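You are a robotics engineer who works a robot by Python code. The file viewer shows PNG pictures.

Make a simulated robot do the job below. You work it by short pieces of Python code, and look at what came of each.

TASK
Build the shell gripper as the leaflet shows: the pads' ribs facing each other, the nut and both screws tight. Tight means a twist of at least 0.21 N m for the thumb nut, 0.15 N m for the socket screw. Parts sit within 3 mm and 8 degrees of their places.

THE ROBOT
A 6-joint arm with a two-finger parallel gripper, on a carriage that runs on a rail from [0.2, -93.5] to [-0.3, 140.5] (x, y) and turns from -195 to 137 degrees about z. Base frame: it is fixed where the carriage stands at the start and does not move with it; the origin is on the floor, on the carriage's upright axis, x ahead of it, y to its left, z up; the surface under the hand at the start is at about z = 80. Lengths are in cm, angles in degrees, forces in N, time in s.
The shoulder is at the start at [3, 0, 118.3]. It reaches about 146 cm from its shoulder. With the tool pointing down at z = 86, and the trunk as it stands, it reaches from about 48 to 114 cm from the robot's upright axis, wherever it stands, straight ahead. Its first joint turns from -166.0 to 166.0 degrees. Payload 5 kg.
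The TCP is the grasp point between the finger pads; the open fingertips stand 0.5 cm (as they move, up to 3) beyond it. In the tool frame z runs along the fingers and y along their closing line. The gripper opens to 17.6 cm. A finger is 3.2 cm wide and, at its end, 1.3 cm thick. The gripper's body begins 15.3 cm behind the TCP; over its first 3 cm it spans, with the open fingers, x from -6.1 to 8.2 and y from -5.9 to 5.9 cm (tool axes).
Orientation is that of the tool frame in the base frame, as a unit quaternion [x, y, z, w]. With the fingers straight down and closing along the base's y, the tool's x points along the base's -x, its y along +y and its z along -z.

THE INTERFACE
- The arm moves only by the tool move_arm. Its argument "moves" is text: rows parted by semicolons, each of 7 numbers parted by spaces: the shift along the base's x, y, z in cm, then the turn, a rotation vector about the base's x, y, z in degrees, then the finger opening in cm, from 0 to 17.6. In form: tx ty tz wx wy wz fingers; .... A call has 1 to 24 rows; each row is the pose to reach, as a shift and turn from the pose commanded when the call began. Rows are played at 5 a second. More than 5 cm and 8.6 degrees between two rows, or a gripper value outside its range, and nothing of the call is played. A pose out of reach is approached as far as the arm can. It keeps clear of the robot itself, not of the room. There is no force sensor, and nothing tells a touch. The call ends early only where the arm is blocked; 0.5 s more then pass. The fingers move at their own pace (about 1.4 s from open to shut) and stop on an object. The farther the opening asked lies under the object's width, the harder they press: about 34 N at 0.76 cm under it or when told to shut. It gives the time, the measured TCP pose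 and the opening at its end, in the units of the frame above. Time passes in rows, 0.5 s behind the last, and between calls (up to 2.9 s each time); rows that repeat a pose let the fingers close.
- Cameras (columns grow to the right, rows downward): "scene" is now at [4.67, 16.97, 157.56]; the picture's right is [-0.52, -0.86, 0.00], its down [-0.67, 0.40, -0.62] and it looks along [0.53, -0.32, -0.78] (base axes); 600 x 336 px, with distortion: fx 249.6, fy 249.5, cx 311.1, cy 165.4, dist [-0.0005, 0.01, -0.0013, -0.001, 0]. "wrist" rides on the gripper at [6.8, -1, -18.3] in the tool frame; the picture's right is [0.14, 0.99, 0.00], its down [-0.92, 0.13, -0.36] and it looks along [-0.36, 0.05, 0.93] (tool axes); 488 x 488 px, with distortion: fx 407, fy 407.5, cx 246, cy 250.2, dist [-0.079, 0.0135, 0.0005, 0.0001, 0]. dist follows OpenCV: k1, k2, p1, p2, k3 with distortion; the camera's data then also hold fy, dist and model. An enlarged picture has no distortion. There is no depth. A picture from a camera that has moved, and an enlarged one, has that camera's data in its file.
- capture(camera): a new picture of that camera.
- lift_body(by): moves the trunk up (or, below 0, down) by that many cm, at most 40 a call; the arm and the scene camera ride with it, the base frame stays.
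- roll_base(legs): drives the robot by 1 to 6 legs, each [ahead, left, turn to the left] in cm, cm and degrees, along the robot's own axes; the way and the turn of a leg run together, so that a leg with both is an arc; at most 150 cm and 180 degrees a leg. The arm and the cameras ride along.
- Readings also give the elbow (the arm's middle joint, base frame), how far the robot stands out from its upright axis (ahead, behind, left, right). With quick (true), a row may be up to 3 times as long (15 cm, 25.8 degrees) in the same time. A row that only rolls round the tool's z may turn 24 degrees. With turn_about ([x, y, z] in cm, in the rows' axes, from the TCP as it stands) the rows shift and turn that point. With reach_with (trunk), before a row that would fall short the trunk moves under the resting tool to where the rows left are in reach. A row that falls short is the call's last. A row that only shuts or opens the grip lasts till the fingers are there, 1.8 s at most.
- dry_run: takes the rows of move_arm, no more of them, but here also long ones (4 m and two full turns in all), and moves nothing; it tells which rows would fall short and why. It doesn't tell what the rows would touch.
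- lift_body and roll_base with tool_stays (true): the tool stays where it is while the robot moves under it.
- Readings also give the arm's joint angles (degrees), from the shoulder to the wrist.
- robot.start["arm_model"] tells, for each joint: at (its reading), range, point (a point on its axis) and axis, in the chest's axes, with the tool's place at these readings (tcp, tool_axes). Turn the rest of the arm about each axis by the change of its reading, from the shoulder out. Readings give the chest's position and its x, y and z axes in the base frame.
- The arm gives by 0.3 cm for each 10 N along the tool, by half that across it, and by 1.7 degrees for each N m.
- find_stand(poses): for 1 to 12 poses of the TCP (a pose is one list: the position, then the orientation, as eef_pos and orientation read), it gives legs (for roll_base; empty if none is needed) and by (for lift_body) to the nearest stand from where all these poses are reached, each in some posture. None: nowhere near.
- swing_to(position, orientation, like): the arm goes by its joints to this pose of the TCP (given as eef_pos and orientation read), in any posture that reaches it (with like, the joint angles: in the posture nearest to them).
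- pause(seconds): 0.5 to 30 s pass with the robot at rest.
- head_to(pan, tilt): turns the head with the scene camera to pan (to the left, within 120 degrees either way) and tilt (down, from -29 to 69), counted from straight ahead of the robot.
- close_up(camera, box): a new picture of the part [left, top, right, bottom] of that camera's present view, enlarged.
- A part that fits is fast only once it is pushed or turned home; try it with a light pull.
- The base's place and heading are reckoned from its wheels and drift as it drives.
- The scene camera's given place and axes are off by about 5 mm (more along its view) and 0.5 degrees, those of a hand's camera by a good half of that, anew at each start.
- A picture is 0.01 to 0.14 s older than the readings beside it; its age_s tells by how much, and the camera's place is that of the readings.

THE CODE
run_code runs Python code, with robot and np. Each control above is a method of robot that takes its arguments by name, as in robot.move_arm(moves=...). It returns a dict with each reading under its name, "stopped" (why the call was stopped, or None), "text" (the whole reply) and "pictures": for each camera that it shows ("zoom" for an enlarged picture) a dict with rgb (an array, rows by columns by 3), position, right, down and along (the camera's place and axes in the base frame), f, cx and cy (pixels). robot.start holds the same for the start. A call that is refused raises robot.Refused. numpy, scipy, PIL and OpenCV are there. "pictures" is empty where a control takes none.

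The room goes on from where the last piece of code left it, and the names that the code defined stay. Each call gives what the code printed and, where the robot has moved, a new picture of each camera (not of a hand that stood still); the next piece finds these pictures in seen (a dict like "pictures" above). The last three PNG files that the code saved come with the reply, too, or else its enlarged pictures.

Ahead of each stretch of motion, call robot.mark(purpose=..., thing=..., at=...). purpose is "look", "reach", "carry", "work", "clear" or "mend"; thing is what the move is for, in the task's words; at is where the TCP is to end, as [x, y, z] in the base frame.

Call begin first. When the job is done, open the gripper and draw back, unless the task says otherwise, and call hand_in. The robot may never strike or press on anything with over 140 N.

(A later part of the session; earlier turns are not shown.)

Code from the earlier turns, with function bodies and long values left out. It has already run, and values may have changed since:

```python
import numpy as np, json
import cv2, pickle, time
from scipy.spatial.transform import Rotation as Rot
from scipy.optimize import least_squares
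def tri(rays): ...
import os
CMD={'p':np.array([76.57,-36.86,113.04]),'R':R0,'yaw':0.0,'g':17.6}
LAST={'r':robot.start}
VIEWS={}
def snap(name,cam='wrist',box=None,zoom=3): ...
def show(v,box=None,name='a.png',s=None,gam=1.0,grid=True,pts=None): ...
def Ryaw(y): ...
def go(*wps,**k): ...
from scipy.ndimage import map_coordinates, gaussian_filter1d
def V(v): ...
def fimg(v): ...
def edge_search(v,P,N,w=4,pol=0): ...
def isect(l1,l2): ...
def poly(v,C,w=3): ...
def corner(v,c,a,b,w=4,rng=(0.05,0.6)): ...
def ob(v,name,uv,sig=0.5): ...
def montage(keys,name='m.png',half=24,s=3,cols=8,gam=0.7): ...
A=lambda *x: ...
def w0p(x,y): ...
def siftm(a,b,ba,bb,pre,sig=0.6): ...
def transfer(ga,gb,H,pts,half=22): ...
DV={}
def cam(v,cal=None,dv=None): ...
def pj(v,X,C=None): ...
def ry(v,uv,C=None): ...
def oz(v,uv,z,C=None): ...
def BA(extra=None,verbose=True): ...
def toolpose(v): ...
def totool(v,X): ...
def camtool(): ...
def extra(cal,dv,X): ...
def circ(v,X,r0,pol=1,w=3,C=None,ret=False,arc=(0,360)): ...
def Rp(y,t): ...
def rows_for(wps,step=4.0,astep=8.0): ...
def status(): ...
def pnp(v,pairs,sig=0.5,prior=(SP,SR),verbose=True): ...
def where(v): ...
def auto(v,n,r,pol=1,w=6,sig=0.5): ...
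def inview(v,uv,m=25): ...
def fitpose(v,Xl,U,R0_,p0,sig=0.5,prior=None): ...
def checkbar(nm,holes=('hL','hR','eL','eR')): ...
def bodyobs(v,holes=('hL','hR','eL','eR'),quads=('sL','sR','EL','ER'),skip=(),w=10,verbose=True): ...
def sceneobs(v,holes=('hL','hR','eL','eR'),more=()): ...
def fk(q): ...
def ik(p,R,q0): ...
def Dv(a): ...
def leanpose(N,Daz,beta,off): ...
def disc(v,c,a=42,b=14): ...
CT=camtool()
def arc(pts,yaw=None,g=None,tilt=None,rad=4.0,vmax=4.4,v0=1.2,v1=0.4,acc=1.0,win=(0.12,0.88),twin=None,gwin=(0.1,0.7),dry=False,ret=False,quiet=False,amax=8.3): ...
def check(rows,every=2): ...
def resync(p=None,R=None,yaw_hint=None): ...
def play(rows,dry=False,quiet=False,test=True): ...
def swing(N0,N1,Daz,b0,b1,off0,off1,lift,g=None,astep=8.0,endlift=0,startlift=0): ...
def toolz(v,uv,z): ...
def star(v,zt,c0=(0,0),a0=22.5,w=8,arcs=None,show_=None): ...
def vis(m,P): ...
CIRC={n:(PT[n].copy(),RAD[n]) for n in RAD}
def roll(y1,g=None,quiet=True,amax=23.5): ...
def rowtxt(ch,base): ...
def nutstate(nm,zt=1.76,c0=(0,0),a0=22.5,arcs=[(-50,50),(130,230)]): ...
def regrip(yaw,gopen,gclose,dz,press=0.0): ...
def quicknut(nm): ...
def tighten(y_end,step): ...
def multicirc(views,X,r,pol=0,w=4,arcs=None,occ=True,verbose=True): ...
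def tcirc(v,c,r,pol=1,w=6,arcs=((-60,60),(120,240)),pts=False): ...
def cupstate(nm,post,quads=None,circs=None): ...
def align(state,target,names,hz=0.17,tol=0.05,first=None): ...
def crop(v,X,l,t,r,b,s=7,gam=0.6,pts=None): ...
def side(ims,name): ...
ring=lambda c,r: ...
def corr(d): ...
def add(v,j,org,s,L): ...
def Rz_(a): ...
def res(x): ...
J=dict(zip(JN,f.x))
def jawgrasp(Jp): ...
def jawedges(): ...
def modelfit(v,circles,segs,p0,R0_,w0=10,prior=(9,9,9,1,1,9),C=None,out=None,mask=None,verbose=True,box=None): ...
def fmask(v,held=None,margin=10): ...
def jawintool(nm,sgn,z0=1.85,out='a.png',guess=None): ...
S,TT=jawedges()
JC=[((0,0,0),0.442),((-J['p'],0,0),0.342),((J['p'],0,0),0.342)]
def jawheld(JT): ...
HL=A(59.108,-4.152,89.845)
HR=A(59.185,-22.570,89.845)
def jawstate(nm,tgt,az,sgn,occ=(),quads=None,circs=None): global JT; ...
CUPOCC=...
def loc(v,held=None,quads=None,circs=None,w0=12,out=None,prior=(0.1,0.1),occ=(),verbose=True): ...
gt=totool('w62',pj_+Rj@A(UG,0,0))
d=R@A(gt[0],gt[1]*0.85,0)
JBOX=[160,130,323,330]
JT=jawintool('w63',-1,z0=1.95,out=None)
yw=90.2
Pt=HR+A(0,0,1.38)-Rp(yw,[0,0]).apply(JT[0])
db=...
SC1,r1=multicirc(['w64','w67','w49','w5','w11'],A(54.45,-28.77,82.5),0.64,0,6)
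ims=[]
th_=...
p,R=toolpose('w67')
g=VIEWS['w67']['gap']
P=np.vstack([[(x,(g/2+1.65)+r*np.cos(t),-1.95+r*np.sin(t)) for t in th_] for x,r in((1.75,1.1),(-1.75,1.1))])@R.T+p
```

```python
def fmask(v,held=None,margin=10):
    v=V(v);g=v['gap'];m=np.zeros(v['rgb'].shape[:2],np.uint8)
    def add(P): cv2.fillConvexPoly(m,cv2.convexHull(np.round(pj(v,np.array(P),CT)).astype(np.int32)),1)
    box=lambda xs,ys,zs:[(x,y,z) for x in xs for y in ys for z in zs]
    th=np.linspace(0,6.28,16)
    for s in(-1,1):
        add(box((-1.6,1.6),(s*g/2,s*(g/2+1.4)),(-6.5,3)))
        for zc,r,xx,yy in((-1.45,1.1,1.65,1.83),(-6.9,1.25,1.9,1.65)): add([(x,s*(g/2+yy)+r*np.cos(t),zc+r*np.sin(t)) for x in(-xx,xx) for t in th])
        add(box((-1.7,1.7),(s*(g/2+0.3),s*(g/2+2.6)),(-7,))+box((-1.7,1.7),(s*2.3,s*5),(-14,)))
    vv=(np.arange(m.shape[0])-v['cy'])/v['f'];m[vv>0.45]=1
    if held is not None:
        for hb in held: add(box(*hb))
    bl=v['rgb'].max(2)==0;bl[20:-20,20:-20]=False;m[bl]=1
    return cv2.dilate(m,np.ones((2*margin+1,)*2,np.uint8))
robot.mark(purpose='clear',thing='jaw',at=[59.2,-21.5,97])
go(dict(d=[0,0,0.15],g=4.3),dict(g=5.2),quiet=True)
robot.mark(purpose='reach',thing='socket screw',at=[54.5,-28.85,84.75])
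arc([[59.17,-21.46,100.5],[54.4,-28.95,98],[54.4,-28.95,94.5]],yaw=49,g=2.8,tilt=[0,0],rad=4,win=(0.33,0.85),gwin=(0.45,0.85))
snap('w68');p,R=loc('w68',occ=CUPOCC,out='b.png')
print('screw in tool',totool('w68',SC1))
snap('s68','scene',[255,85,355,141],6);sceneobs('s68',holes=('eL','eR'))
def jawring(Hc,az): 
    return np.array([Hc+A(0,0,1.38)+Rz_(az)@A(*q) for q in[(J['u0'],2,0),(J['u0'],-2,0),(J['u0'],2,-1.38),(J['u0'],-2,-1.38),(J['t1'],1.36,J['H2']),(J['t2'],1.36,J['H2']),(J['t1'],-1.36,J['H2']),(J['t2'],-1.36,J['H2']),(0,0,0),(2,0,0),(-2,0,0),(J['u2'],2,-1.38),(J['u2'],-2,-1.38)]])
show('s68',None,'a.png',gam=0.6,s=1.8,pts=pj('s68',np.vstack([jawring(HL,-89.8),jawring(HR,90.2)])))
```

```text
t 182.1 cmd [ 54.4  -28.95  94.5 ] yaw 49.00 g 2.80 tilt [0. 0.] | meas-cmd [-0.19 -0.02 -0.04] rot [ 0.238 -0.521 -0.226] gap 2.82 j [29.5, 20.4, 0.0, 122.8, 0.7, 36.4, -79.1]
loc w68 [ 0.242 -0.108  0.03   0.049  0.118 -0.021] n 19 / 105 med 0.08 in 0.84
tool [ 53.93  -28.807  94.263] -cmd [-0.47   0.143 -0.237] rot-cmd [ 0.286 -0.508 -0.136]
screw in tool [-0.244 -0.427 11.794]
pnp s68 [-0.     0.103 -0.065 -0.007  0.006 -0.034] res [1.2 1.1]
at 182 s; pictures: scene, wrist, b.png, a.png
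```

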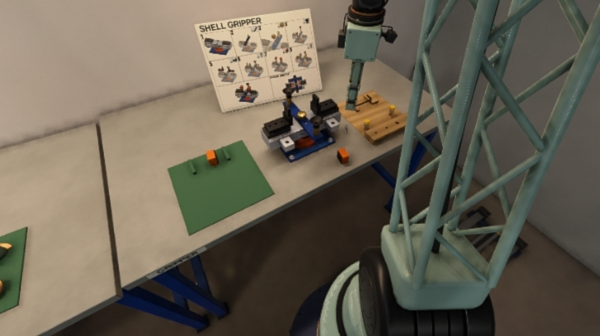

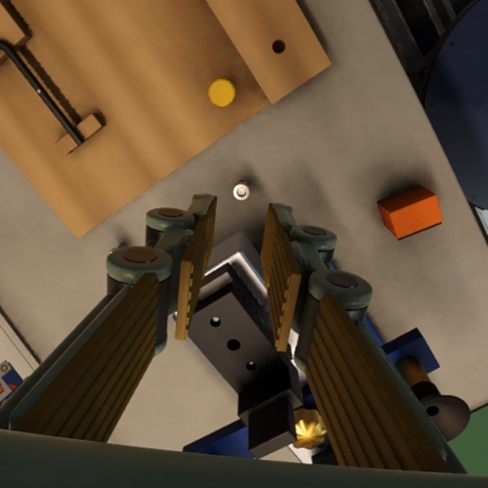

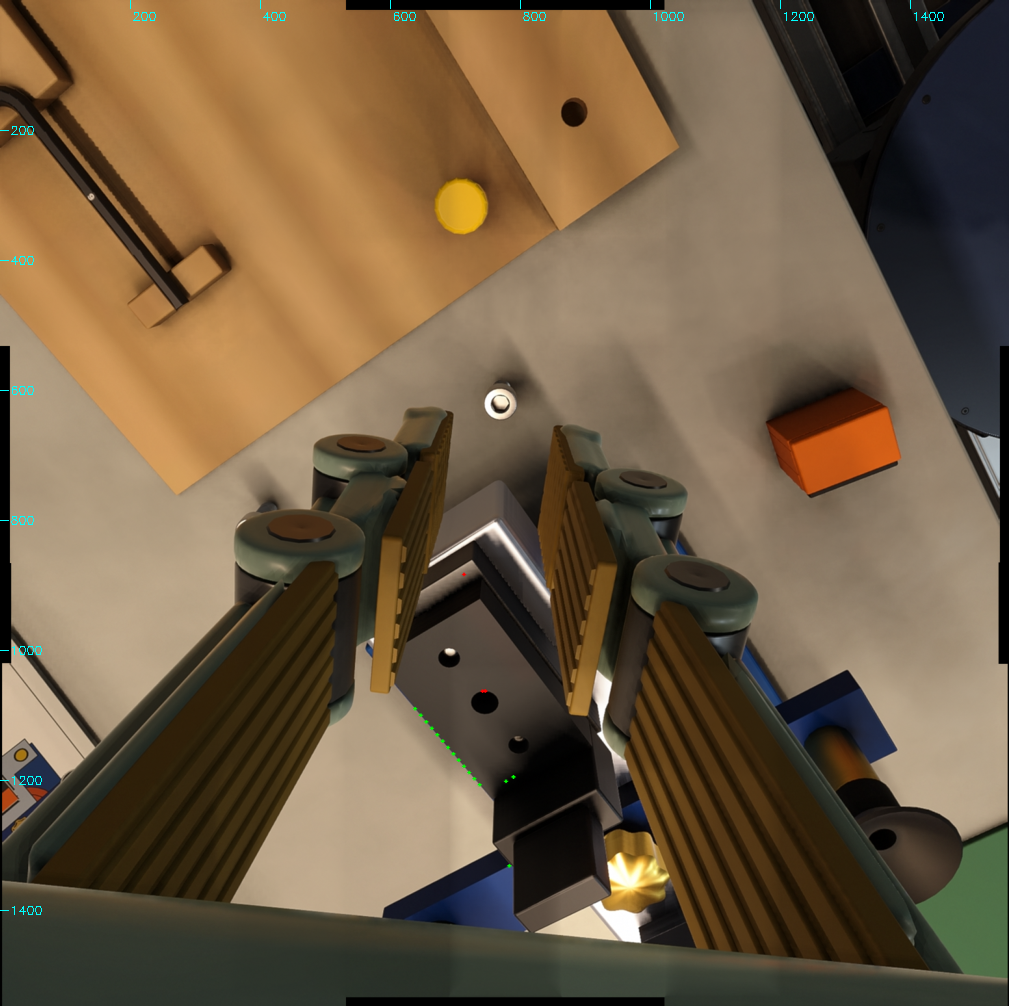

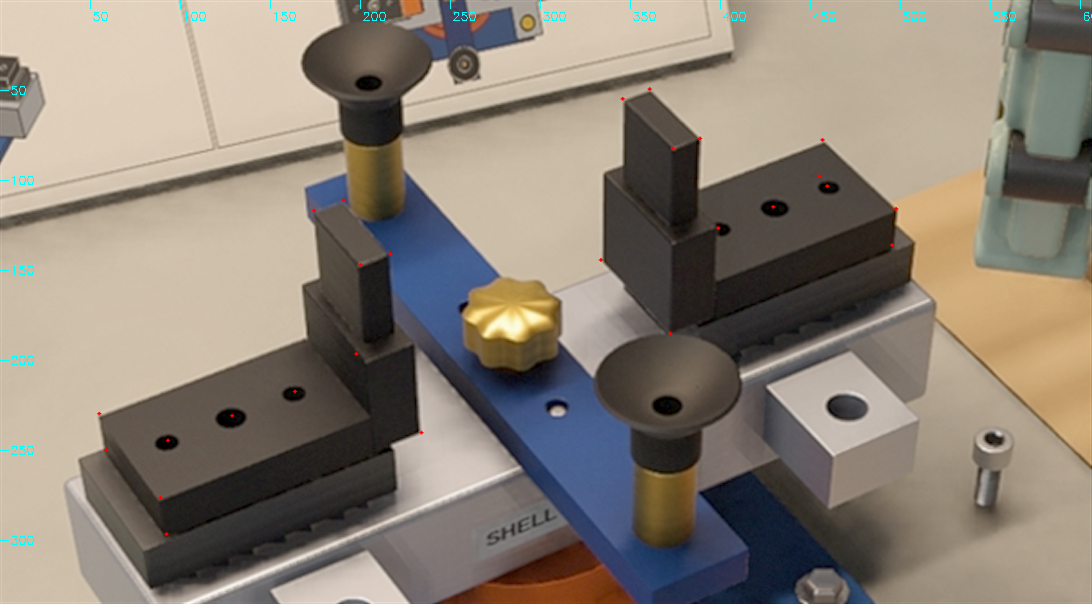

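```python
SDV=DV['s47'].copy();DV['s68']=SDV;DV['w68']=np.zeros(6)
for n in('hL','hR'): CIRC.pop(n,None)
X,r=circ('w68',SC1,0.63,-1,10);t=totool('w68',X);print(X,r,t);p,R=where('w68')
d=(X-p);arc([CMD['p']+[d[0]*0.8,d[1]*0.8,-3],CMD['p']+[d[0]*0.8,d[1]*0.8,-7.9]],v0=0.8,v1=0.35,acc=0.5,rad=2)
SBOX=[200,185,281.3,266.3]
snap('w69',box=SBOX,zoom=6);p,R=where('w69')
X,r=circ('w69',SC1,0.63,-1,25);t=totool('w69',X);print(X,r,t)
show('w69',None,'a.png',gam=0.7,s=1.6,pts=pj('w69',ring(X,r)))
```

```text
[ 54.419 -28.709  82.473] 0.6062106602403331 [-0.126  0.021 11.868]
tool [ 54.224 -28.874  94.339] -cmd [-0.176  0.076 -0.161] rot-cmd [ 0.271 -0.621 -0.198]
t 184.1 cmd [ 54.556 -28.819  86.6  ] yaw 49.00 g 2.80 tilt [0. 0.] | meas-cmd [-0.216 -0.031 -0.03 ] rot [ 0.238 -0.521 -0.226] gap 2.82 j [29.3, 26.5, 0.0, 126.1, 0.9, 27.0, -79.2]
tool [ 54.36  -28.81   86.514] -cmd [-0.197  0.009 -0.086] rot-cmd [ 0.237 -0.598 -0.131]
[ 54.441 -28.73   82.473] 0.6031397801699694 [-0.073  0.012  4.042]
at 184 s; pictures: scene, wrist, a.png
```

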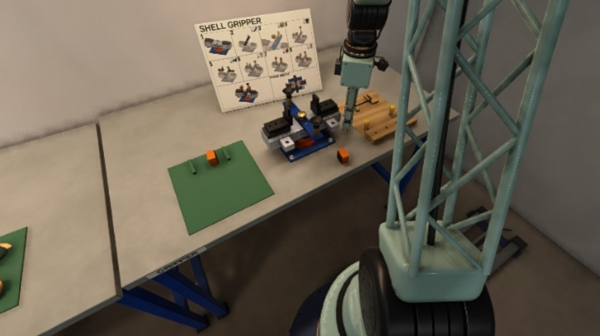

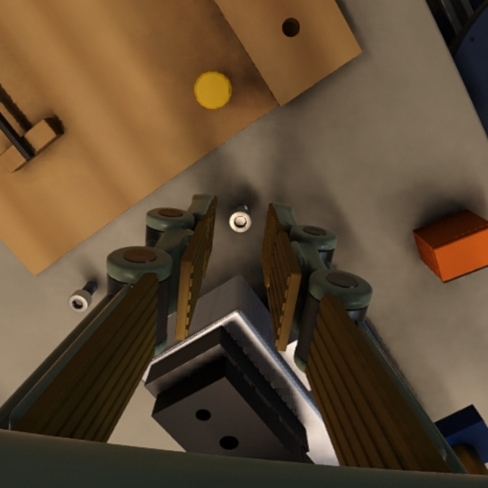

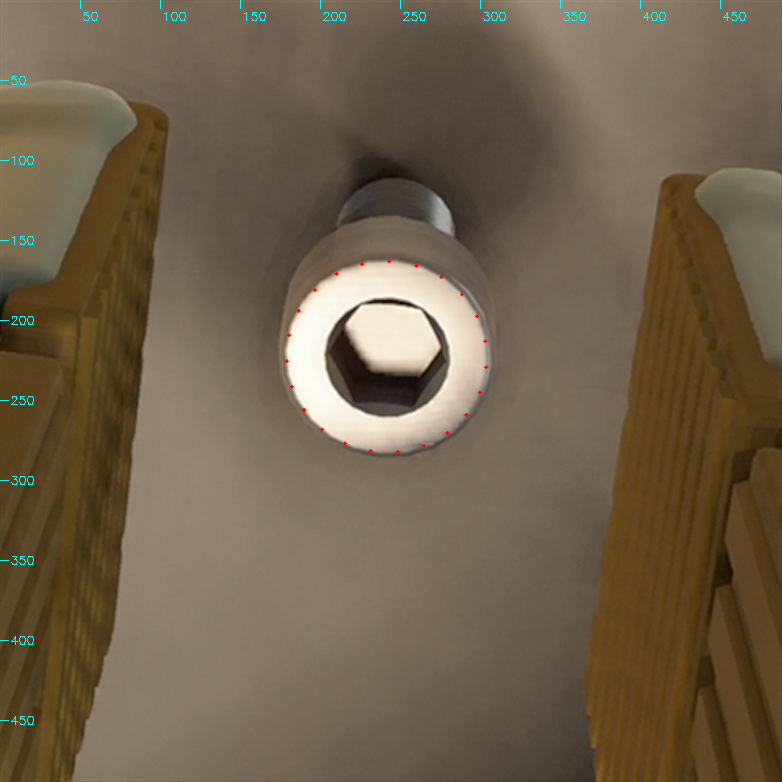

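```python
d=R@A(t[0],t[1],0)
go(dict(d=[d[0],d[1],-0.6]),dict(d=[0,0,-1.2],n=3,g=2.3),quiet=True)
def headfit(nm,c,w=14,out='a.png'):
    snap(nm,box=SBOX,zoom=6)
    X=np.array(c,float);th=np.linspace(0,2*np.pi,60,endpoint=False);U=np.c_[np.cos(th),np.sin(th),0*th];T=np.c_[-np.sin(th),np.cos(th),0*th];rr=[]
    for r,pol in((0.37,1),):
        for ww in(w,w/2,3):
            P=pj(nm,X+U*r,CT);N=pj(nm,X+U*r+T*.01,CT)-P;N=np.c_[N[:,1],-N[:,0]];N/=np.linalg.norm(N,axis=1)[:,None];N*=np.sign(((P-pj(nm,X,CT))*N).sum(1))[:,None]
            E,s=edge_search(nm,P,N,ww,0);g=s>0.15*np.percentile(s,80);Q=np.array([toolz(nm,e,X[2]) for e in E[g]])
            f=least_squares(lambda x:np.hypot(*(Q[:,:2]-x[:2]).T)-x[2],[X[0],X[1],r],loss='cauchy',f_scale=0.01);X[:2]=f.x[:2];r=f.x[2]
    if out: show(nm,None,out,gam=0.7,s=1.4,pts=E[g])
    print('head',X,'r %.4f'%r,'res %.4f'%np.median(np.abs(f.fun)));return X,r
p,R=None,None
hc,hr_=headfit('w70',A(0,0,2.27),out=None)
assert abs(hc[1])<0.25
go(dict(d=CMD['R'].apply([hc[0],hc[1]+0.015,0])*0.8,g=1.8),dict(g=1.45),dict(g=0.3))
hc,hr_=headfit('w71',A(0,0,2.27))
snap('s71','scene',[315,105,375,139],6);DV['s71']=SDV
side([crop('s71',SC1,50,50,50,50,s=6)],'b.png')
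```

```text
head [0.007 0.036 2.27 ] r 0.3743 res 0.0009
t 186.4 cmd [ 54.561 -28.733  84.8  ] yaw 49.00 g 0.30 tilt [0. 0.] | meas-cmd [-0.171  0.033 -0.01 ] rot [ 0.238 -0.521 -0.226] gap 1.3 j [29.3, 27.9, 0.0, 126.6, 1.0, 25.1, -79.1]
head [-0.005 -0.01   2.27 ] r 0.3742 res 0.0009
at 186 s; pictures: scene, wrist, a.png, b.png
```

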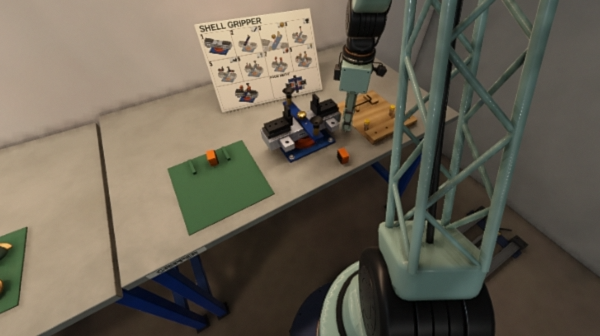

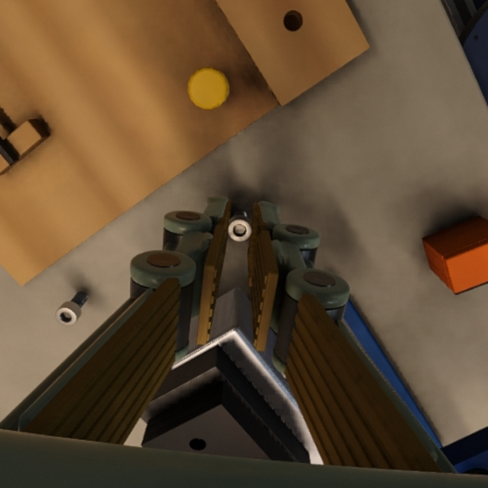

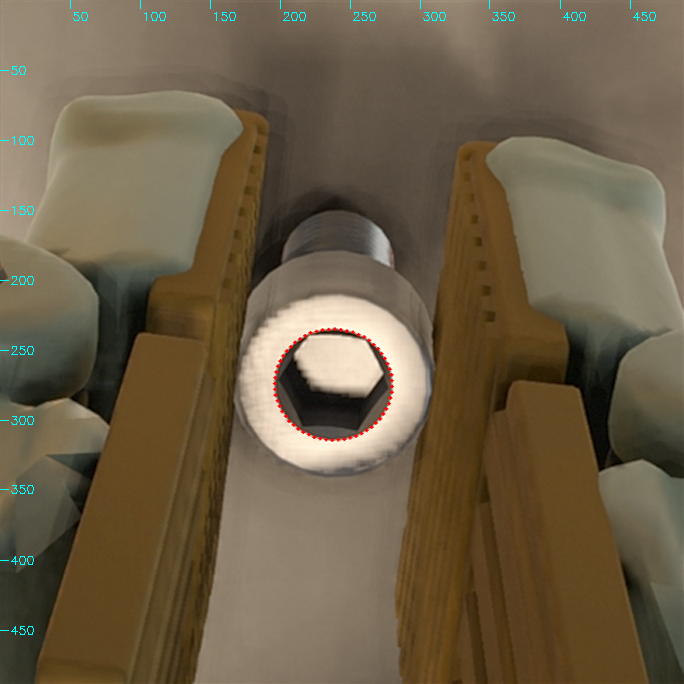

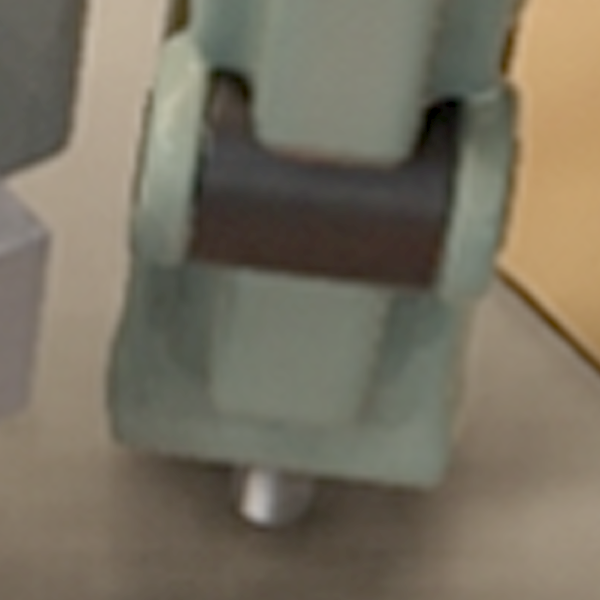

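```python
robot.mark(purpose='carry',thing='socket screw',at=[59.19,-22.57,94.3])
arc([[54.56,-28.73,99.5],[59.3,-22.55,99.5],[59.3,-22.55,96.9]],yaw=130,rad=3,win=(0.42,0.92))
HR0=0.3742
SCRH=[((-0.7,0.7),(-0.7,0.7),(2.2,3.1)),((-0.45,0.45),(-0.45,0.45),(3,5))]
def jawocc(Hc,az):
    return [np.array([Hc+A(0,0,1.38)+Rz_(az)@A(u,w,z) for u in us for w in(-ws,ws) for z in zs]) for us,ws,zs in(((-3.25,5),2.05,(-1.38,0)),((3.4,5),2.05,(0,2)),((3.7,4.7),1.4,(2,4.8)))]
OCC2=CUPOCC+jawocc(HL,-89.8)+jawocc(HR,90.2)
def screwstate(nm,Hc,az,zt=2.27,out='b.png',held=SCRH,circles=None):
    snap(nm);p,R=loc(nm,held,occ=OCC2)
    m=fmask(nm,held,margin=5)
    pj_,Rj=modelfit(nm,circles or JC,S,Hc+A(0,0,1.38),Rz_(az),w0=6,prior=(0.2,0.2,0.05,0.2,0.2,1),mask=m,out=out)
    hc,r=headfit(nm+'z',A(0,0,zt));k=HR0/r;hc=CT[0]+(hc-CT[0])*k
    hw=p+R@hc;tp=p+R@(hc+A(0,0,2.65))
    print('jaw',pj_,'head in tool',hc,'tip-jawhole',tp-pj_,'head gap %.3f'%(hw[2]-0.8-pj_[2]));return tp-pj_,hw,pj_
dt_,hw,pjw=screwstate('w72',HR,90.2)
```

```text
t 190.2 cmd [ 59.3  -22.55  96.9 ] yaw 130.00 g 0.30 tilt [0. 0.] | meas-cmd [ 0.08 -0.01 -0.1 ] rot [ 0.664  0.069 -0.414] gap 1.3 j [21.9, 20.2, 0.0, 119.1, 0.8, 40.9, -152.3]
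loc w72 [-0.081 -0.089 -0.119  0.094 -0.108 -0.035] n 141 / 159 med 0.23 in 0.89
tool [ 59.411 -22.53   96.788] -cmd [ 0.111  0.02  -0.112] rot-cmd [ 0.571 -0.071 -0.38 ]
fit [-0.066 -0.027  0.049 -0.031  0.043 -0.321] n 73 med 0.36 in 0.90
head [0.021 0.022 2.27 ] r 0.3431 res 0.0063
jaw [ 59.119 -22.597  91.274] head in tool [-0.604  0.081  4.155] tip-jawhole [-0.147  0.549 -1.287] head gap 0.563
at 190 s; pictures: scene, wrist, b.png, a.png
```

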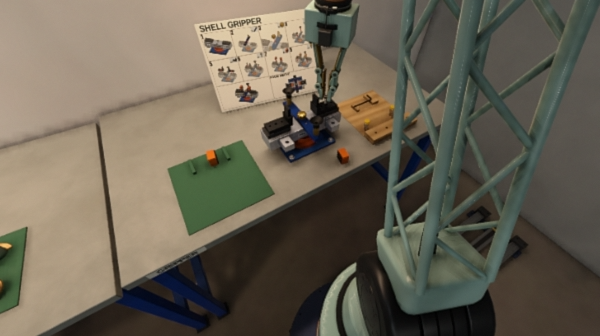

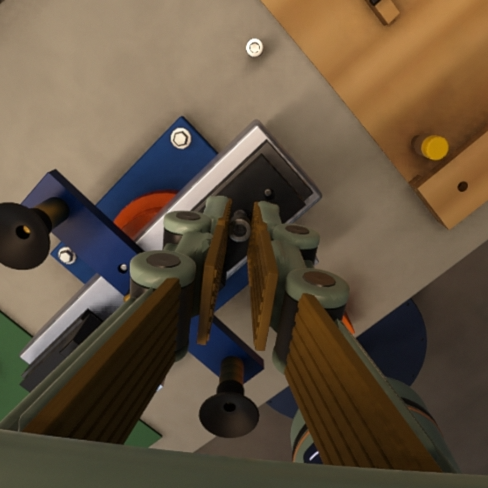

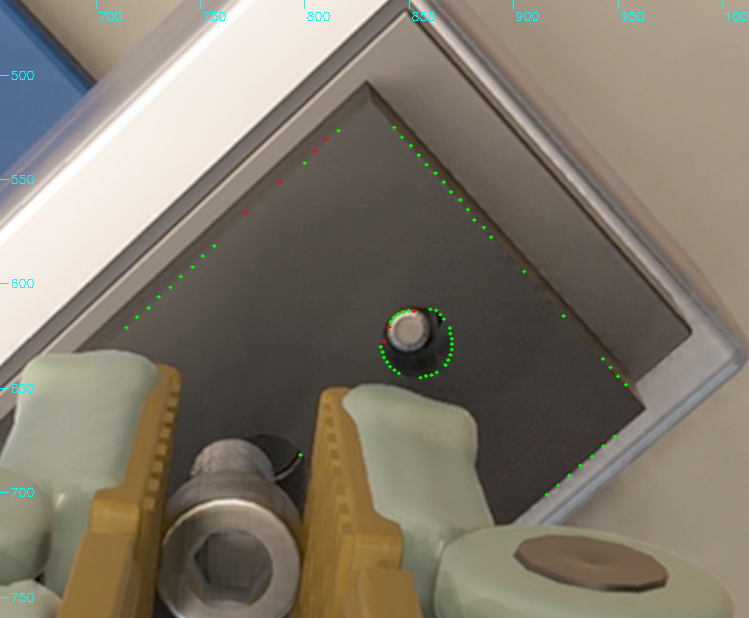

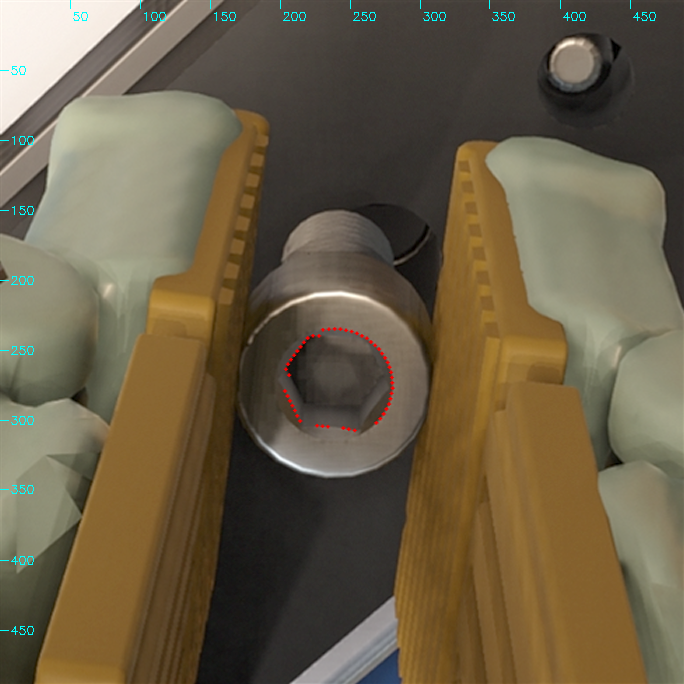

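```python
HEAD=A(-0.005,-0.01,2.27);TIP=A(-0.005,-0.01,4.93)
def screwstate(nm,Hc,az,tgt):
    snap(nm);p,R=loc(nm,SCRH,occ=OCC2)
    snap(nm+'z',box=SBOX,zoom=6);DV[nm+'z']=DV[nm];show(nm+'z',None,'a.png',gam=0.55,s=1.3,pts=pj(nm+'z',ring(tgt,0.442)))
    tp=p+R@TIP;print('tip-hole',tp-tgt,'head gap %.3f'%((p+R@HEAD)[2]-0.8-tgt[2]));return tp-tgt
TR=A(59.15,-22.585,91.235)
p,R=toolpose('w72');d=p+R@TIP-TR;print(d)
go(dict(d=[*corr(-d),0.22-d[2]],tilt=[-0.35,0]),quiet=True)
d=screwstate('w73',HR,90.2,TR)
```

```text
[0.271 0.114 0.624]
loc w73 [-0.093 -0.047  0.015  0.182 -0.113 -0.008] n 145 / 174 med 0.30 in 0.84
tool [ 59.063 -22.583  96.215] -cmd [-0.002  0.066 -0.282] rot-cmd [ 0.235 -0.29   0.112]
tip-hole [-0.058  0.003  0.05 ] head gap 1.910
at 191 s; pictures: scene, wrist, a.png
```

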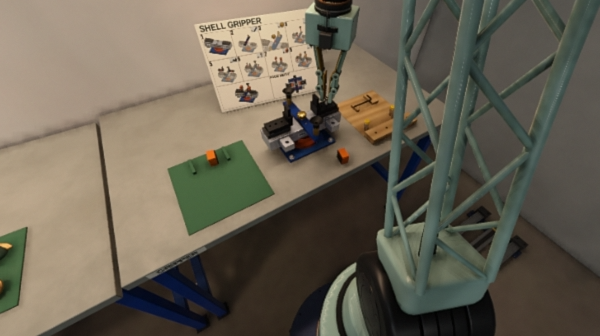

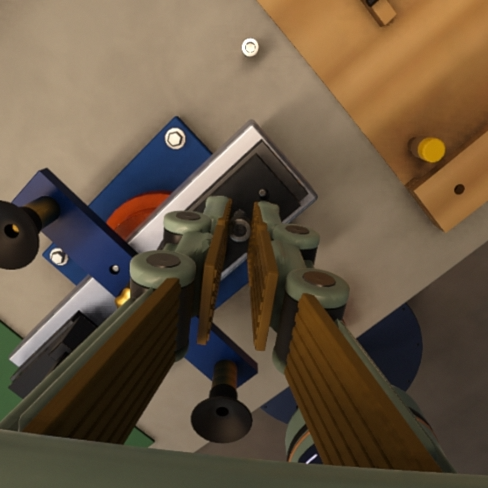

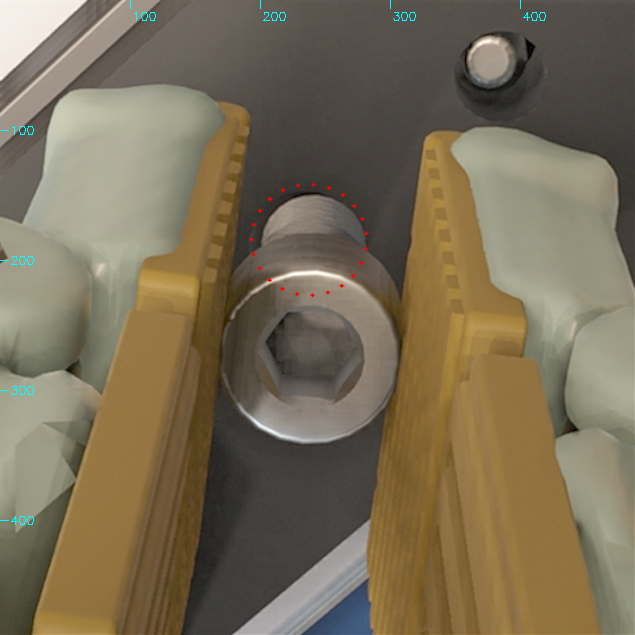

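```python
go(dict(d=[0.02,0.01,-0.12]),dict(d=[0,0,-0.38],n=2),quiet=True)
d=screwstate('w74',HR,90.2,TR)
if d[2]<-0.25:
    go(dict(d=[0.03,0.0,-(d[2]+1.86-0.3)],n=4))
    d=screwstate('w75',HR,90.2,TR)
snap('s75','scene',[295,85,355,119],6);DV['s75']=SDV
side([crop('s75',TR+[0,0,1.5],90,70,70,60,s=5)],'b.png')
```

```text
loc w74 [-0.103  0.003 -0.107  0.09  -0.08   0.009] n 151 / 174 med 0.26 in 0.92
tool [ 59.123 -22.727  95.979] -cmd [ 0.038 -0.088 -0.017] rot-cmd [ 0.355 -0.25   0.14 ]
tip-hole [-0.001 -0.132 -0.186] head gap 1.674
at 192 s; pictures: scene, wrist, a.png, b.png
```

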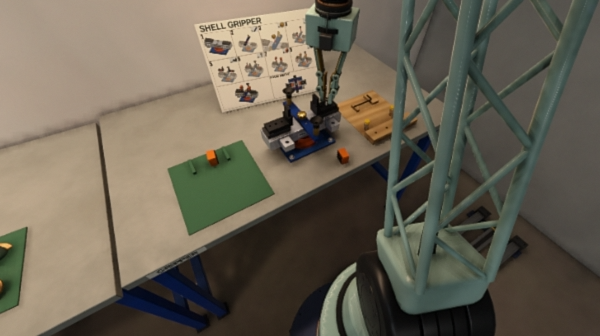

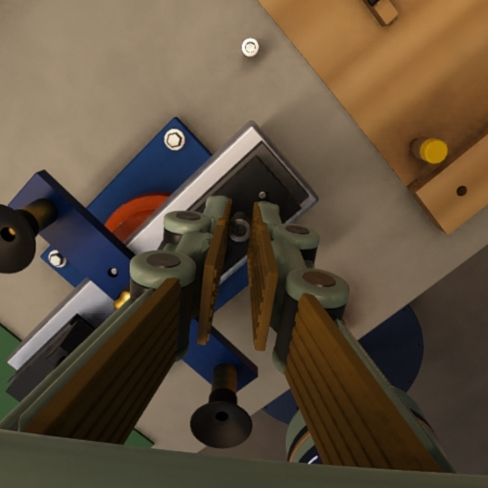

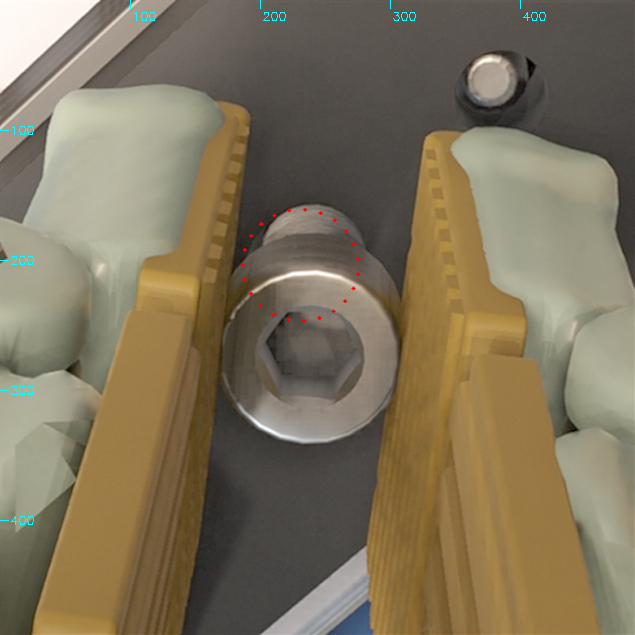

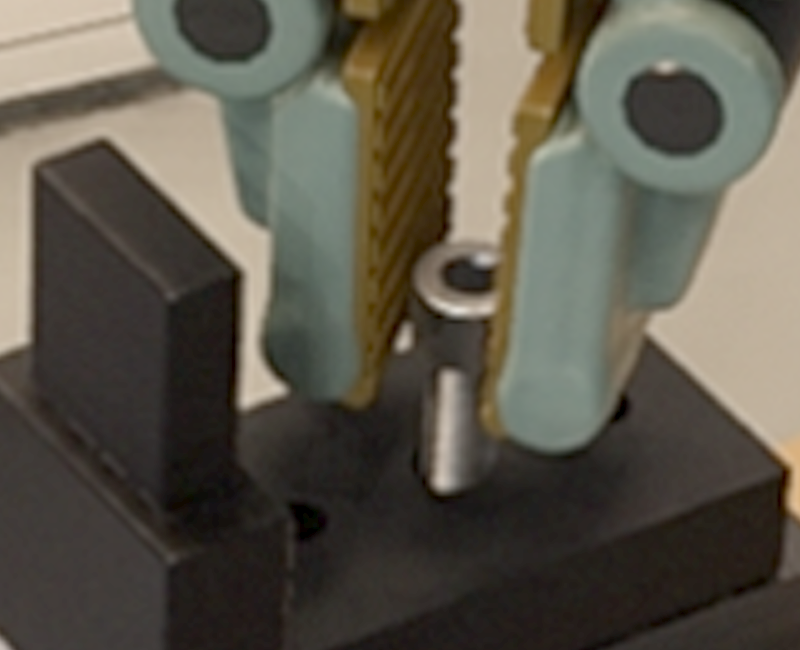

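```python
go(dict(d=[0.02,0.07,-0.3]),dict(d=[0,0,-0.7],n=3),quiet=True)
d=screwstate('w75',HR,90.2,TR);status()
if d[2]<-1.0:
    go(dict(d=[0,0,-0.45],n=2))
    d=screwstate('w76',HR,90.2,TR)
snap('s76','scene',[295,85,355,119],6);DV['s76']=SDV
side([crop('s76',TR+[0,0,1.5],90,70,70,60,s=5)],'b.png')
```

```text
loc w75 [-0.09  -0.124  0.049  0.13  -0.137  0.036] n 123 / 167 med 0.25 in 0.89
tool [ 59.11  -22.52   94.803] -cmd [ 0.004  0.049 -0.194] rot-cmd [ 0.306 -0.263  0.206]
tip-hole [-0.013  0.071 -1.362] head gap 0.498
t 193.1 cmd [ 59.105 -22.569  94.996] yaw 130.00 g 0.30 tilt [-0.35  0.  ] | meas-cmd [-0.225 -0.061 -0.106] rot [ 0.149 -0.158  0.306] gap 1.3 j [21.7, 21.1, 0.0, 120.6, -0.1, 38.1, -152.1]
t 193.6 cmd [ 59.105 -22.569  94.546] yaw 130.00 g 0.30 tilt [-0.35  0.  ] | meas-cmd [-0.045 -0.011  0.194] rot [ 0.821 -0.346  0.05 ] gap 1.26 j [22.0, 21.3, 0.0, 120.6, 0.8, 37.8, -152.9]
loc w76 [-0.082 -0.017 -0.203  0.043  0.062  0.029] n 146 / 174 med 0.30 in 0.83
tool [ 59.208 -22.67   94.759] -cmd [ 0.103 -0.102  0.213] rot-cmd [ 0.729 -0.408  0.014]
tip-hole [ 0.098 -0.043 -1.406] head gap 0.454
at 194 s; pictures: scene, wrist, a.png, b.png
```

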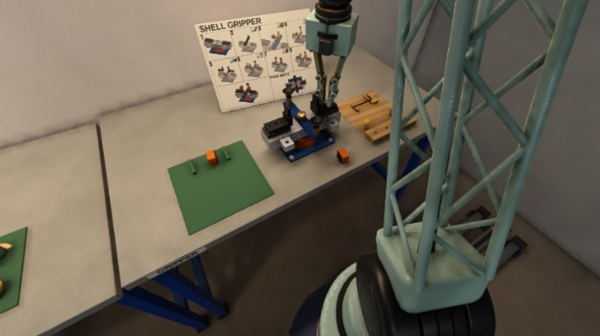

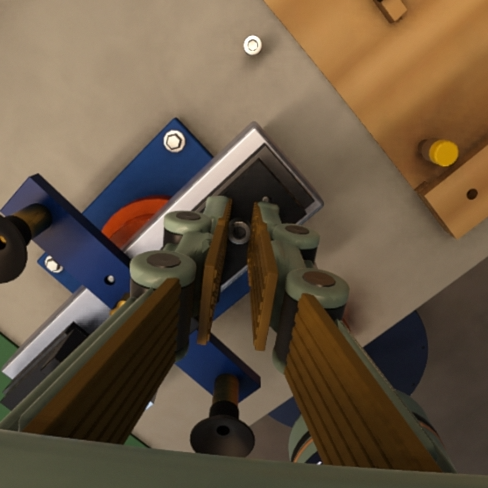

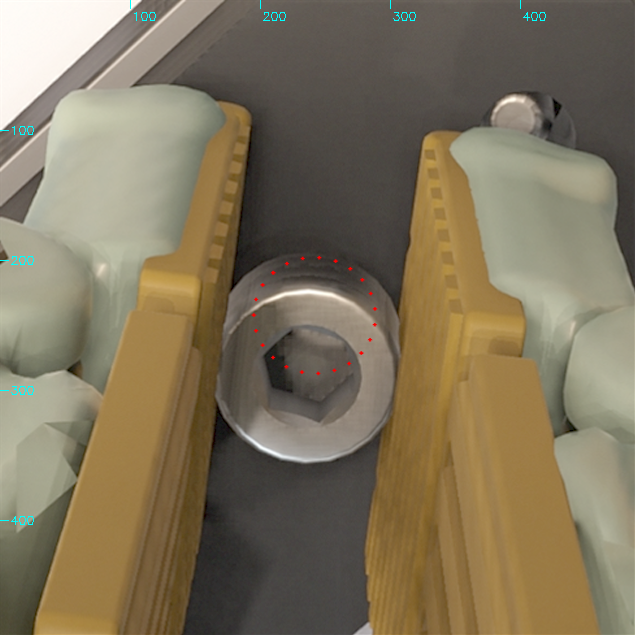

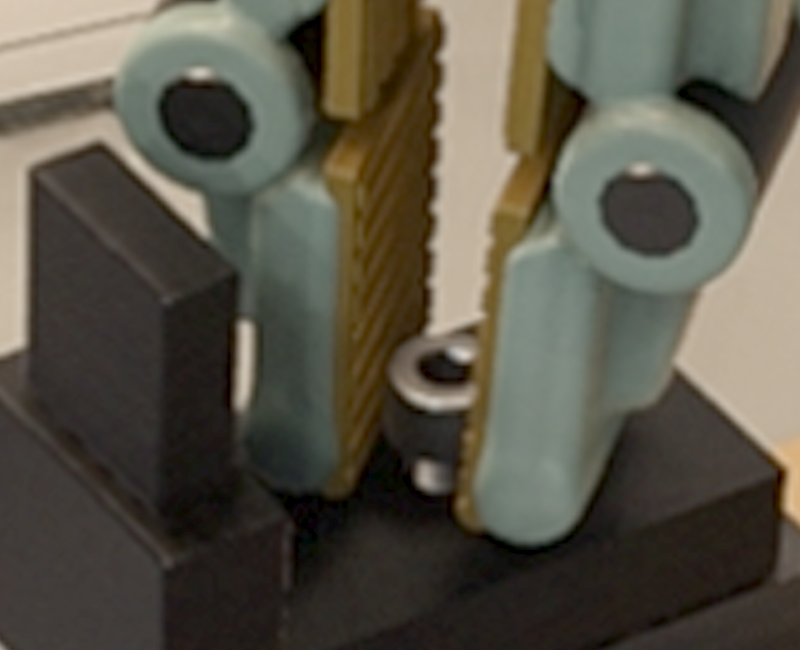

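```python
robot.mark(purpose='work',thing='socket screw',at=[59.19,-22.57,94.3])
go(dict(d=[0,0,0.1]),quiet=True)
def rows_roll(p,y0,y1,g,t,amax=22.0):
    n=int(np.ceil(abs(y1-y0)/amax));return [(np.array(p,float),y0+(y1-y0)*(k+1)/n,g,np.array(t,float)) for k in range(n)]
def cycle_rows(p,t,ya,yb,gopen,gshut,first_close=True,back=True):
    p=np.array(p,float);t=np.array(t,float);R_=[]
    if first_close: R_+=[(p,ya,gshut,t)]
    R_+=rows_roll(p,ya,yb,gshut,t)+[(p,yb,gshut,t)]
    if back: R_+=[(p,yb,gopen,t)]+rows_roll(p,yb,ya,gopen,t)+[(p,ya,gopen,t)]
    return R_
play(rows_roll(CMD['p'],130,50,0.3,CMD['tilt']))
d=screwstate('w77',HR,90.2,TR);show('w77z',None,'c.png',gam=0.55,s=1.1)
go(dict(g=2.0),quiet=True)
play(rows_roll(CMD['p'],50,130,2.0,CMD['tilt']))
d=screwstate('w78',HR,90.2,TR)
snap('s78','scene',[295,85,355,119],6);DV['s78']=SDV
side([crop('s78',TR+[0,0,1.5],90,70,70,60,s=5)],'b.png')
```

```text
t 195.2 cmd [ 59.105 -22.569  94.646] yaw 50.00 g 0.30 tilt [-0.35  0.  ] | meas-cmd [-0.075 -0.051 -0.026] rot [ 0.038 -0.146 -0.201] gap 1.26 j [21.7, 21.3, 0.0, 120.7, -0.1, 37.7, -71.6]
loc w77 [-0.101  0.059 -0.143 -0.045 -0.058 -0.201] n 196 / 201 med 0.18 in 0.93
tool [ 59.076 -22.647  94.728] -cmd [-0.029 -0.078  0.081] rot-cmd [ 0.208 -0.415 -0.127]
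tip-hole [-0.027 -0.077 -1.437] head gap 0.423
t 197.3 cmd [ 59.105 -22.569  94.646] yaw 130.00 g 2.00 tilt [-0.35  0.  ] | meas-cmd [-0.175 -0.181  0.004] rot [ 0.198 -0.055  0.098] gap 2.0 j [21.8, 21.3, 0.0, 120.6, -0.1, 38.0, -152.1]
loc w78 [-0.134 -0.055 -0.05   0.096 -0.116 -0.047] n 137 / 153 med 0.30 in 0.85
tool [ 59.108 -22.699  94.763] -cmd [ 0.003 -0.13   0.117] rot-cmd [ 0.274 -0.079  0.088]
tip-hole [-0.03  -0.11  -1.402] head gap 0.458
at 197 s; pictures: scene, wrist, c.png, a.png, b.png
```

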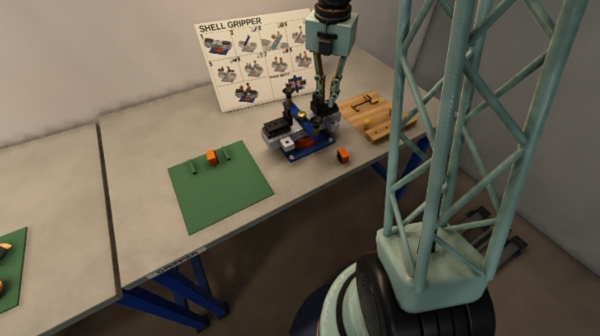

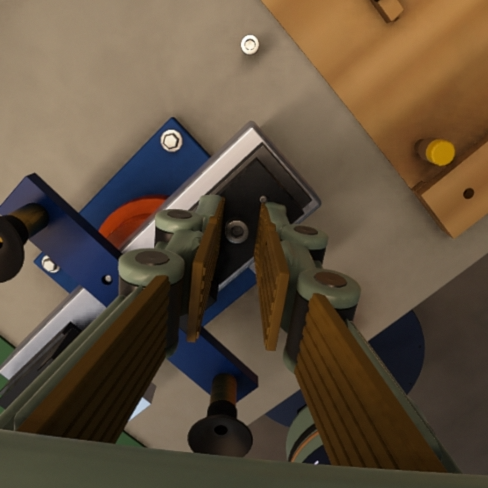

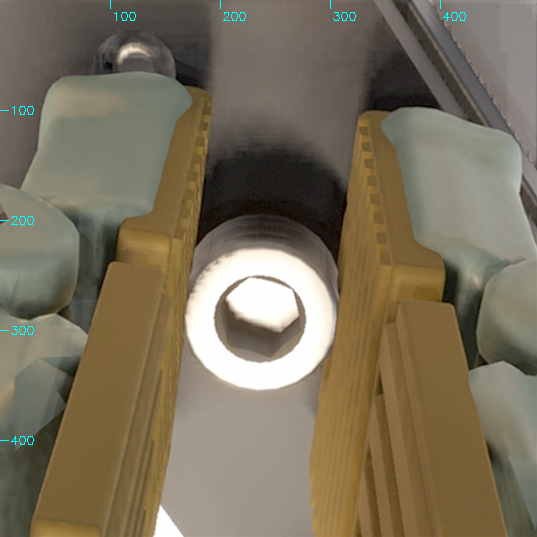

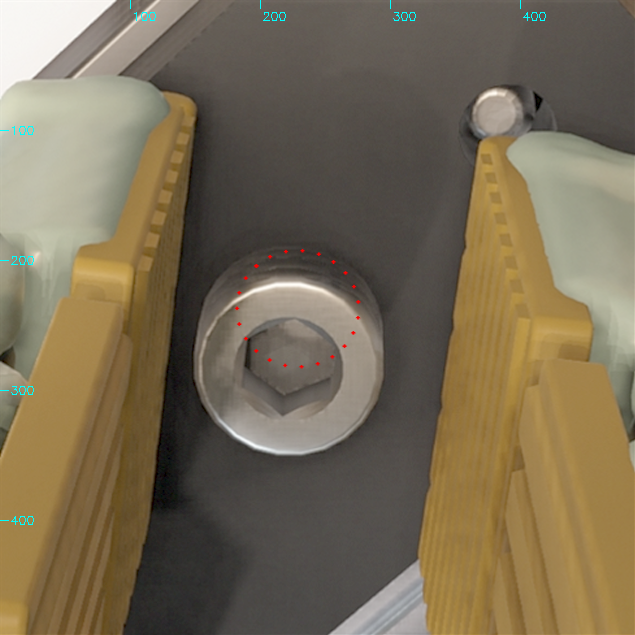

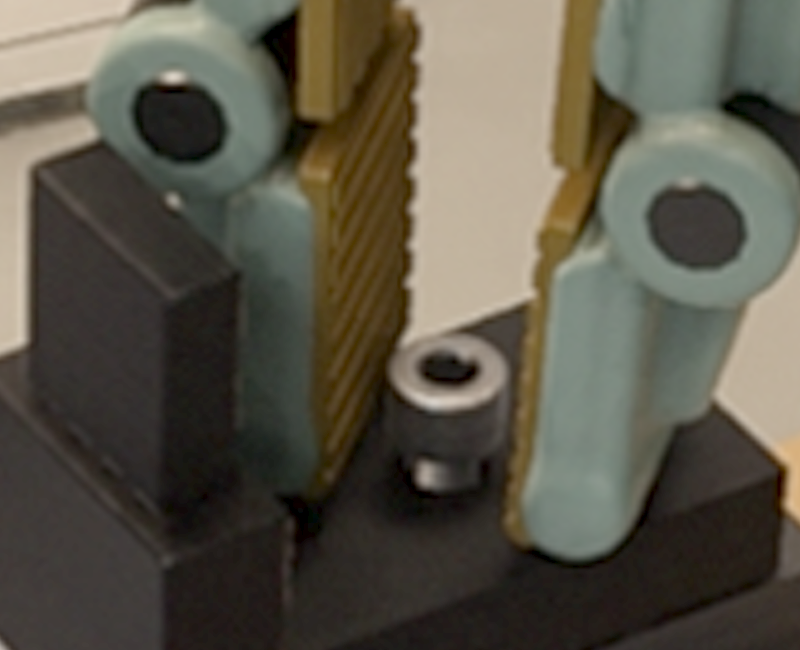

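```python
def sheight(nm,Hc,box,z0):
    if nm not in VIEWS: snap(nm,'scene',box,6)
    DV[nm]=SDV
    X,r=circ(nm,A(*Hc[:2],z0),0.62,-1,4);uv=pj(nm,X)[0]
    Xh,e=tri([(A(*Hc[:2],0),A(0,0,1)),ry(nm,uv)]);print('head top z %.3f gap %.3f'%(Xh[2],Xh[2]-0.8-91.235),'r %.3f'%r,e);return Xh[2]
RB=[295,85,355,119]
sheight('s76',HR,RB,92.5);zh=sheight('s78',HR,RB,92.5)
def cycles(n,ya=131,yb=49,dz=-0.028,dp=(0,0,0),gopen=1.9,gshut=0.3):
    p=CMD['p']+np.array(dp,float);rows=[]
    for i in range(n):
        rows=[(p.copy(),ya,gopen,CMD['tilt'].copy())] if np.linalg.norm(p-CMD['p'])>0.04 or abs(CMD['yaw']-ya)>0.01 else []
        p=p if rows else CMD['p'].copy()
        rows+=cycle_rows(p,CMD['tilt'],ya,yb,gopen,gshut)
        q=p+[0,0,dz];rows[-1]=(q,ya,gopen,CMD['tilt'].copy())
        play(rows,quiet=True);p=CMD['p'].copy()
    status()
cycles(4,dp=(0.04,0.09,0.04))
zh=sheight('s79',HR,RB,zh-0.1)
snap('w79z',box=SBOX,zoom=6);show('w79z',None,'a.png',gam=0.55,s=1.1)
side([crop('s79',TR+[0,0,1.5],90,70,70,60,s=5)],'b.png')
```

```text
head top z 92.484 gap 0.449 r 0.707 [0.052, 0.052]
head top z 92.461 gap 0.426 r 0.632 [0.006, 0.006]
t 211.9 cmd [ 59.145 -22.479  94.574] yaw 131.00 g 1.90 tilt [-0.35  0.  ] | meas-cmd [-0.165 -0.151  0.076] rot [ 0.407 -0.152  0.075] gap 1.82 j [21.9, 21.3, 0.0, 120.8, 0.3, 37.7, -153.5]
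head top z 92.352 gap 0.317 r 0.632 [0.004, 0.004]
at 212 s; pictures: scene, wrist, a.png, b.png
```

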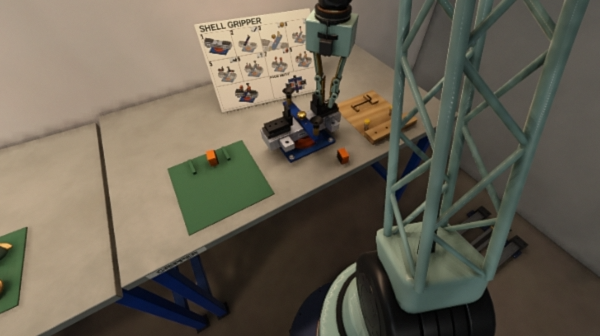

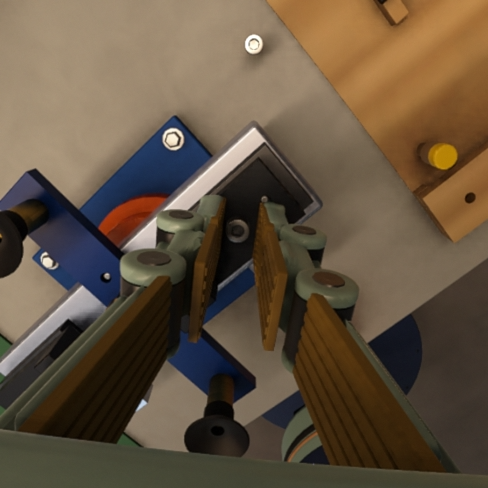

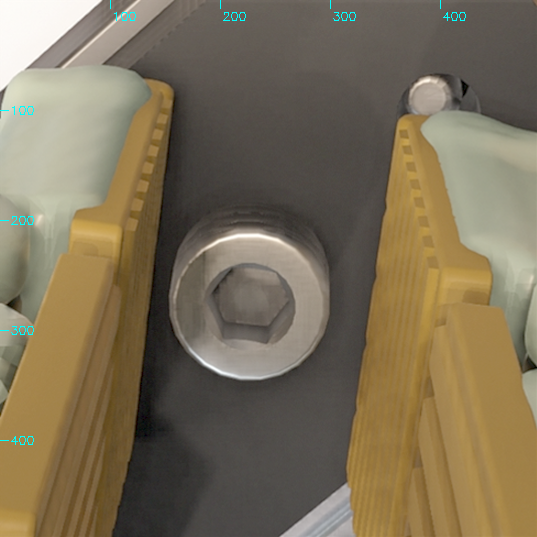

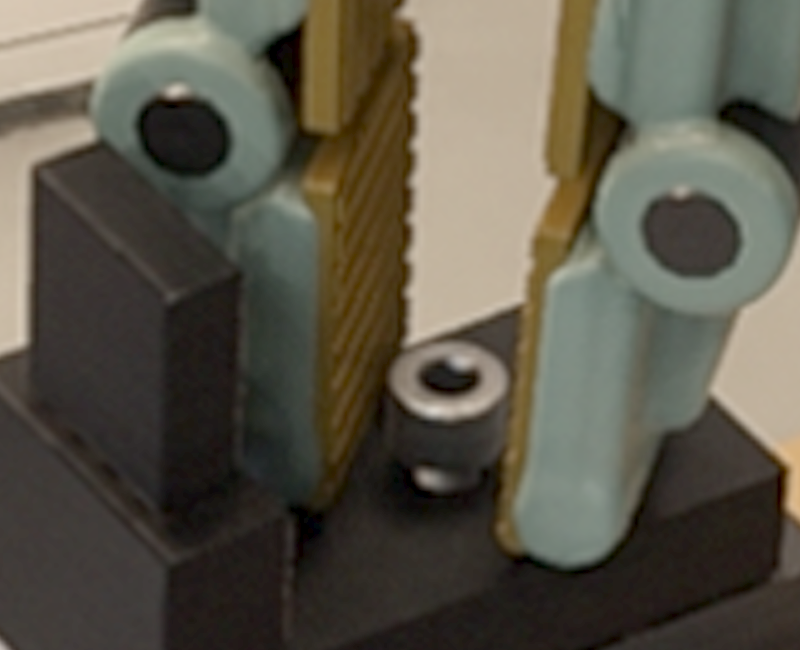

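```python
def hexang(nm,zt=2.3):
    if nm not in VIEWS: snap(nm,box=SBOX,zoom=6)
    im=cv2.GaussianBlur(fimg(nm).mean(2),(0,0),0.8);gx=cv2.Sobel(im,cv2.CV_32F,1,0)/8;gy=cv2.Sobel(im,cv2.CV_32F,0,1)/8
    def score(P3,T3):
        P=pj(nm,P3,CT);N=pj(nm,P3+T3*.01,CT)-P;N=np.c_[N[:,1],-N[:,0]];N/=np.linalg.norm(N,axis=1)[:,None]
        return np.tanh(np.abs(map_coordinates(gx,P.T[::-1],order=1)*N[:,0]+map_coordinates(gy,P.T[::-1],order=1)*N[:,1])/5).mean()
    th=np.linspace(0,2*np.pi,48,endpoint=False);U=np.c_[np.cos(th),np.sin(th),0*th];T=np.c_[-np.sin(th),np.cos(th),0*th]
    best=max((score(np.vstack([A(x,y,zt)+U*0.605,A(x,y,zt)+U*0.374]),np.vstack([T,T])),x,y) for x in np.arange(-0.3,0.301,0.012) for y in np.arange(-0.3,0.301,0.012))
    c=A(best[1],best[2],zt);out=[]
    for a in np.arange(0,60,0.5):
        an=np.radians(a+60*np.arange(6));n=np.c_[np.cos(an),np.sin(an),0*an];t=np.c_[-np.sin(an),np.cos(an),0*an];s=np.linspace(-0.14,0.14,9)
        out.append(max(score((c+A(0,0,dz)+n[:,None]*ap+t[:,None]*s[None,:,None]).reshape(-1,3),np.repeat(t,9,0)) for ap in(0.3,0.308,0.316) for dz in(0.03,0.06,0.09)))
    a=np.arange(0,60,0.5)[np.argmax(out)]
    yaw=V(nm)['cmd_R'];w=yaw.apply([np.cos(np.radians(a)),np.sin(np.radians(a)),0]);aw=np.degrees(np.arctan2(w[1],w[0]))%60
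    print(nm,'centre',c[:2],'hex tool %.1f world %.1f'%(a,aw),'score %.2f/%.2f'%(max(out),np.median(out)));return aw,c
for n in('w71','w73z','w75z','w76z','w77z','w78z','w79z'): hexang(n)
cycles(8)
zh=sheight('s80',HR,RB,zh-0.22);aw,c=hexang('w80z');show('w80z',None,'a.png',gam=0.55,s=1.1)
side([crop('s80',TR+[0,0,1.5],90,70,70,60,s=5)],'b.png')
```

```text
w71 centre [-0.012 -0.012] hex tool 56.5 world 52.5 score 0.97/0.75
w73z centre [-0.024  0.   ] hex tool 55.0 world 15.0 score 0.56/0.40
w75z centre [-0.048 -0.012] hex tool 0.0 world 10.0 score 0.52/0.42
w76z centre [-0.168  0.   ] hex tool 10.5 world 59.5 score 0.55/0.41
w77z centre [-0.156 -0.012] hex tool 10.5 world 39.5 score 0.93/0.80
w78z centre [-0.108 -0.144] hex tool 30.5 world 39.5 score 0.68/0.51
w79z centre [-0.06  -0.108] hex tool 0.0 world 11.0 score 0.72/0.54
t 240.6 cmd [ 59.145 -22.479  94.35 ] yaw 131.00 g 1.90 tilt [-0.35  0.  ] | meas-cmd [-0.335 -0.151 -0.04 ] rot [0.341 0.257 0.225] gap 1.84 j [21.7, 21.6, 0.0, 120.7, -0.2, 38.0, -153.0]
head top z 92.153 gap 0.118 r 0.633 [0.002, 0.002]
w80z centre [-0.012 -0.12 ] hex tool 59.5 world 11.5 score 0.71/0.49
at 241 s; pictures: scene, wrist, a.png, b.png
```

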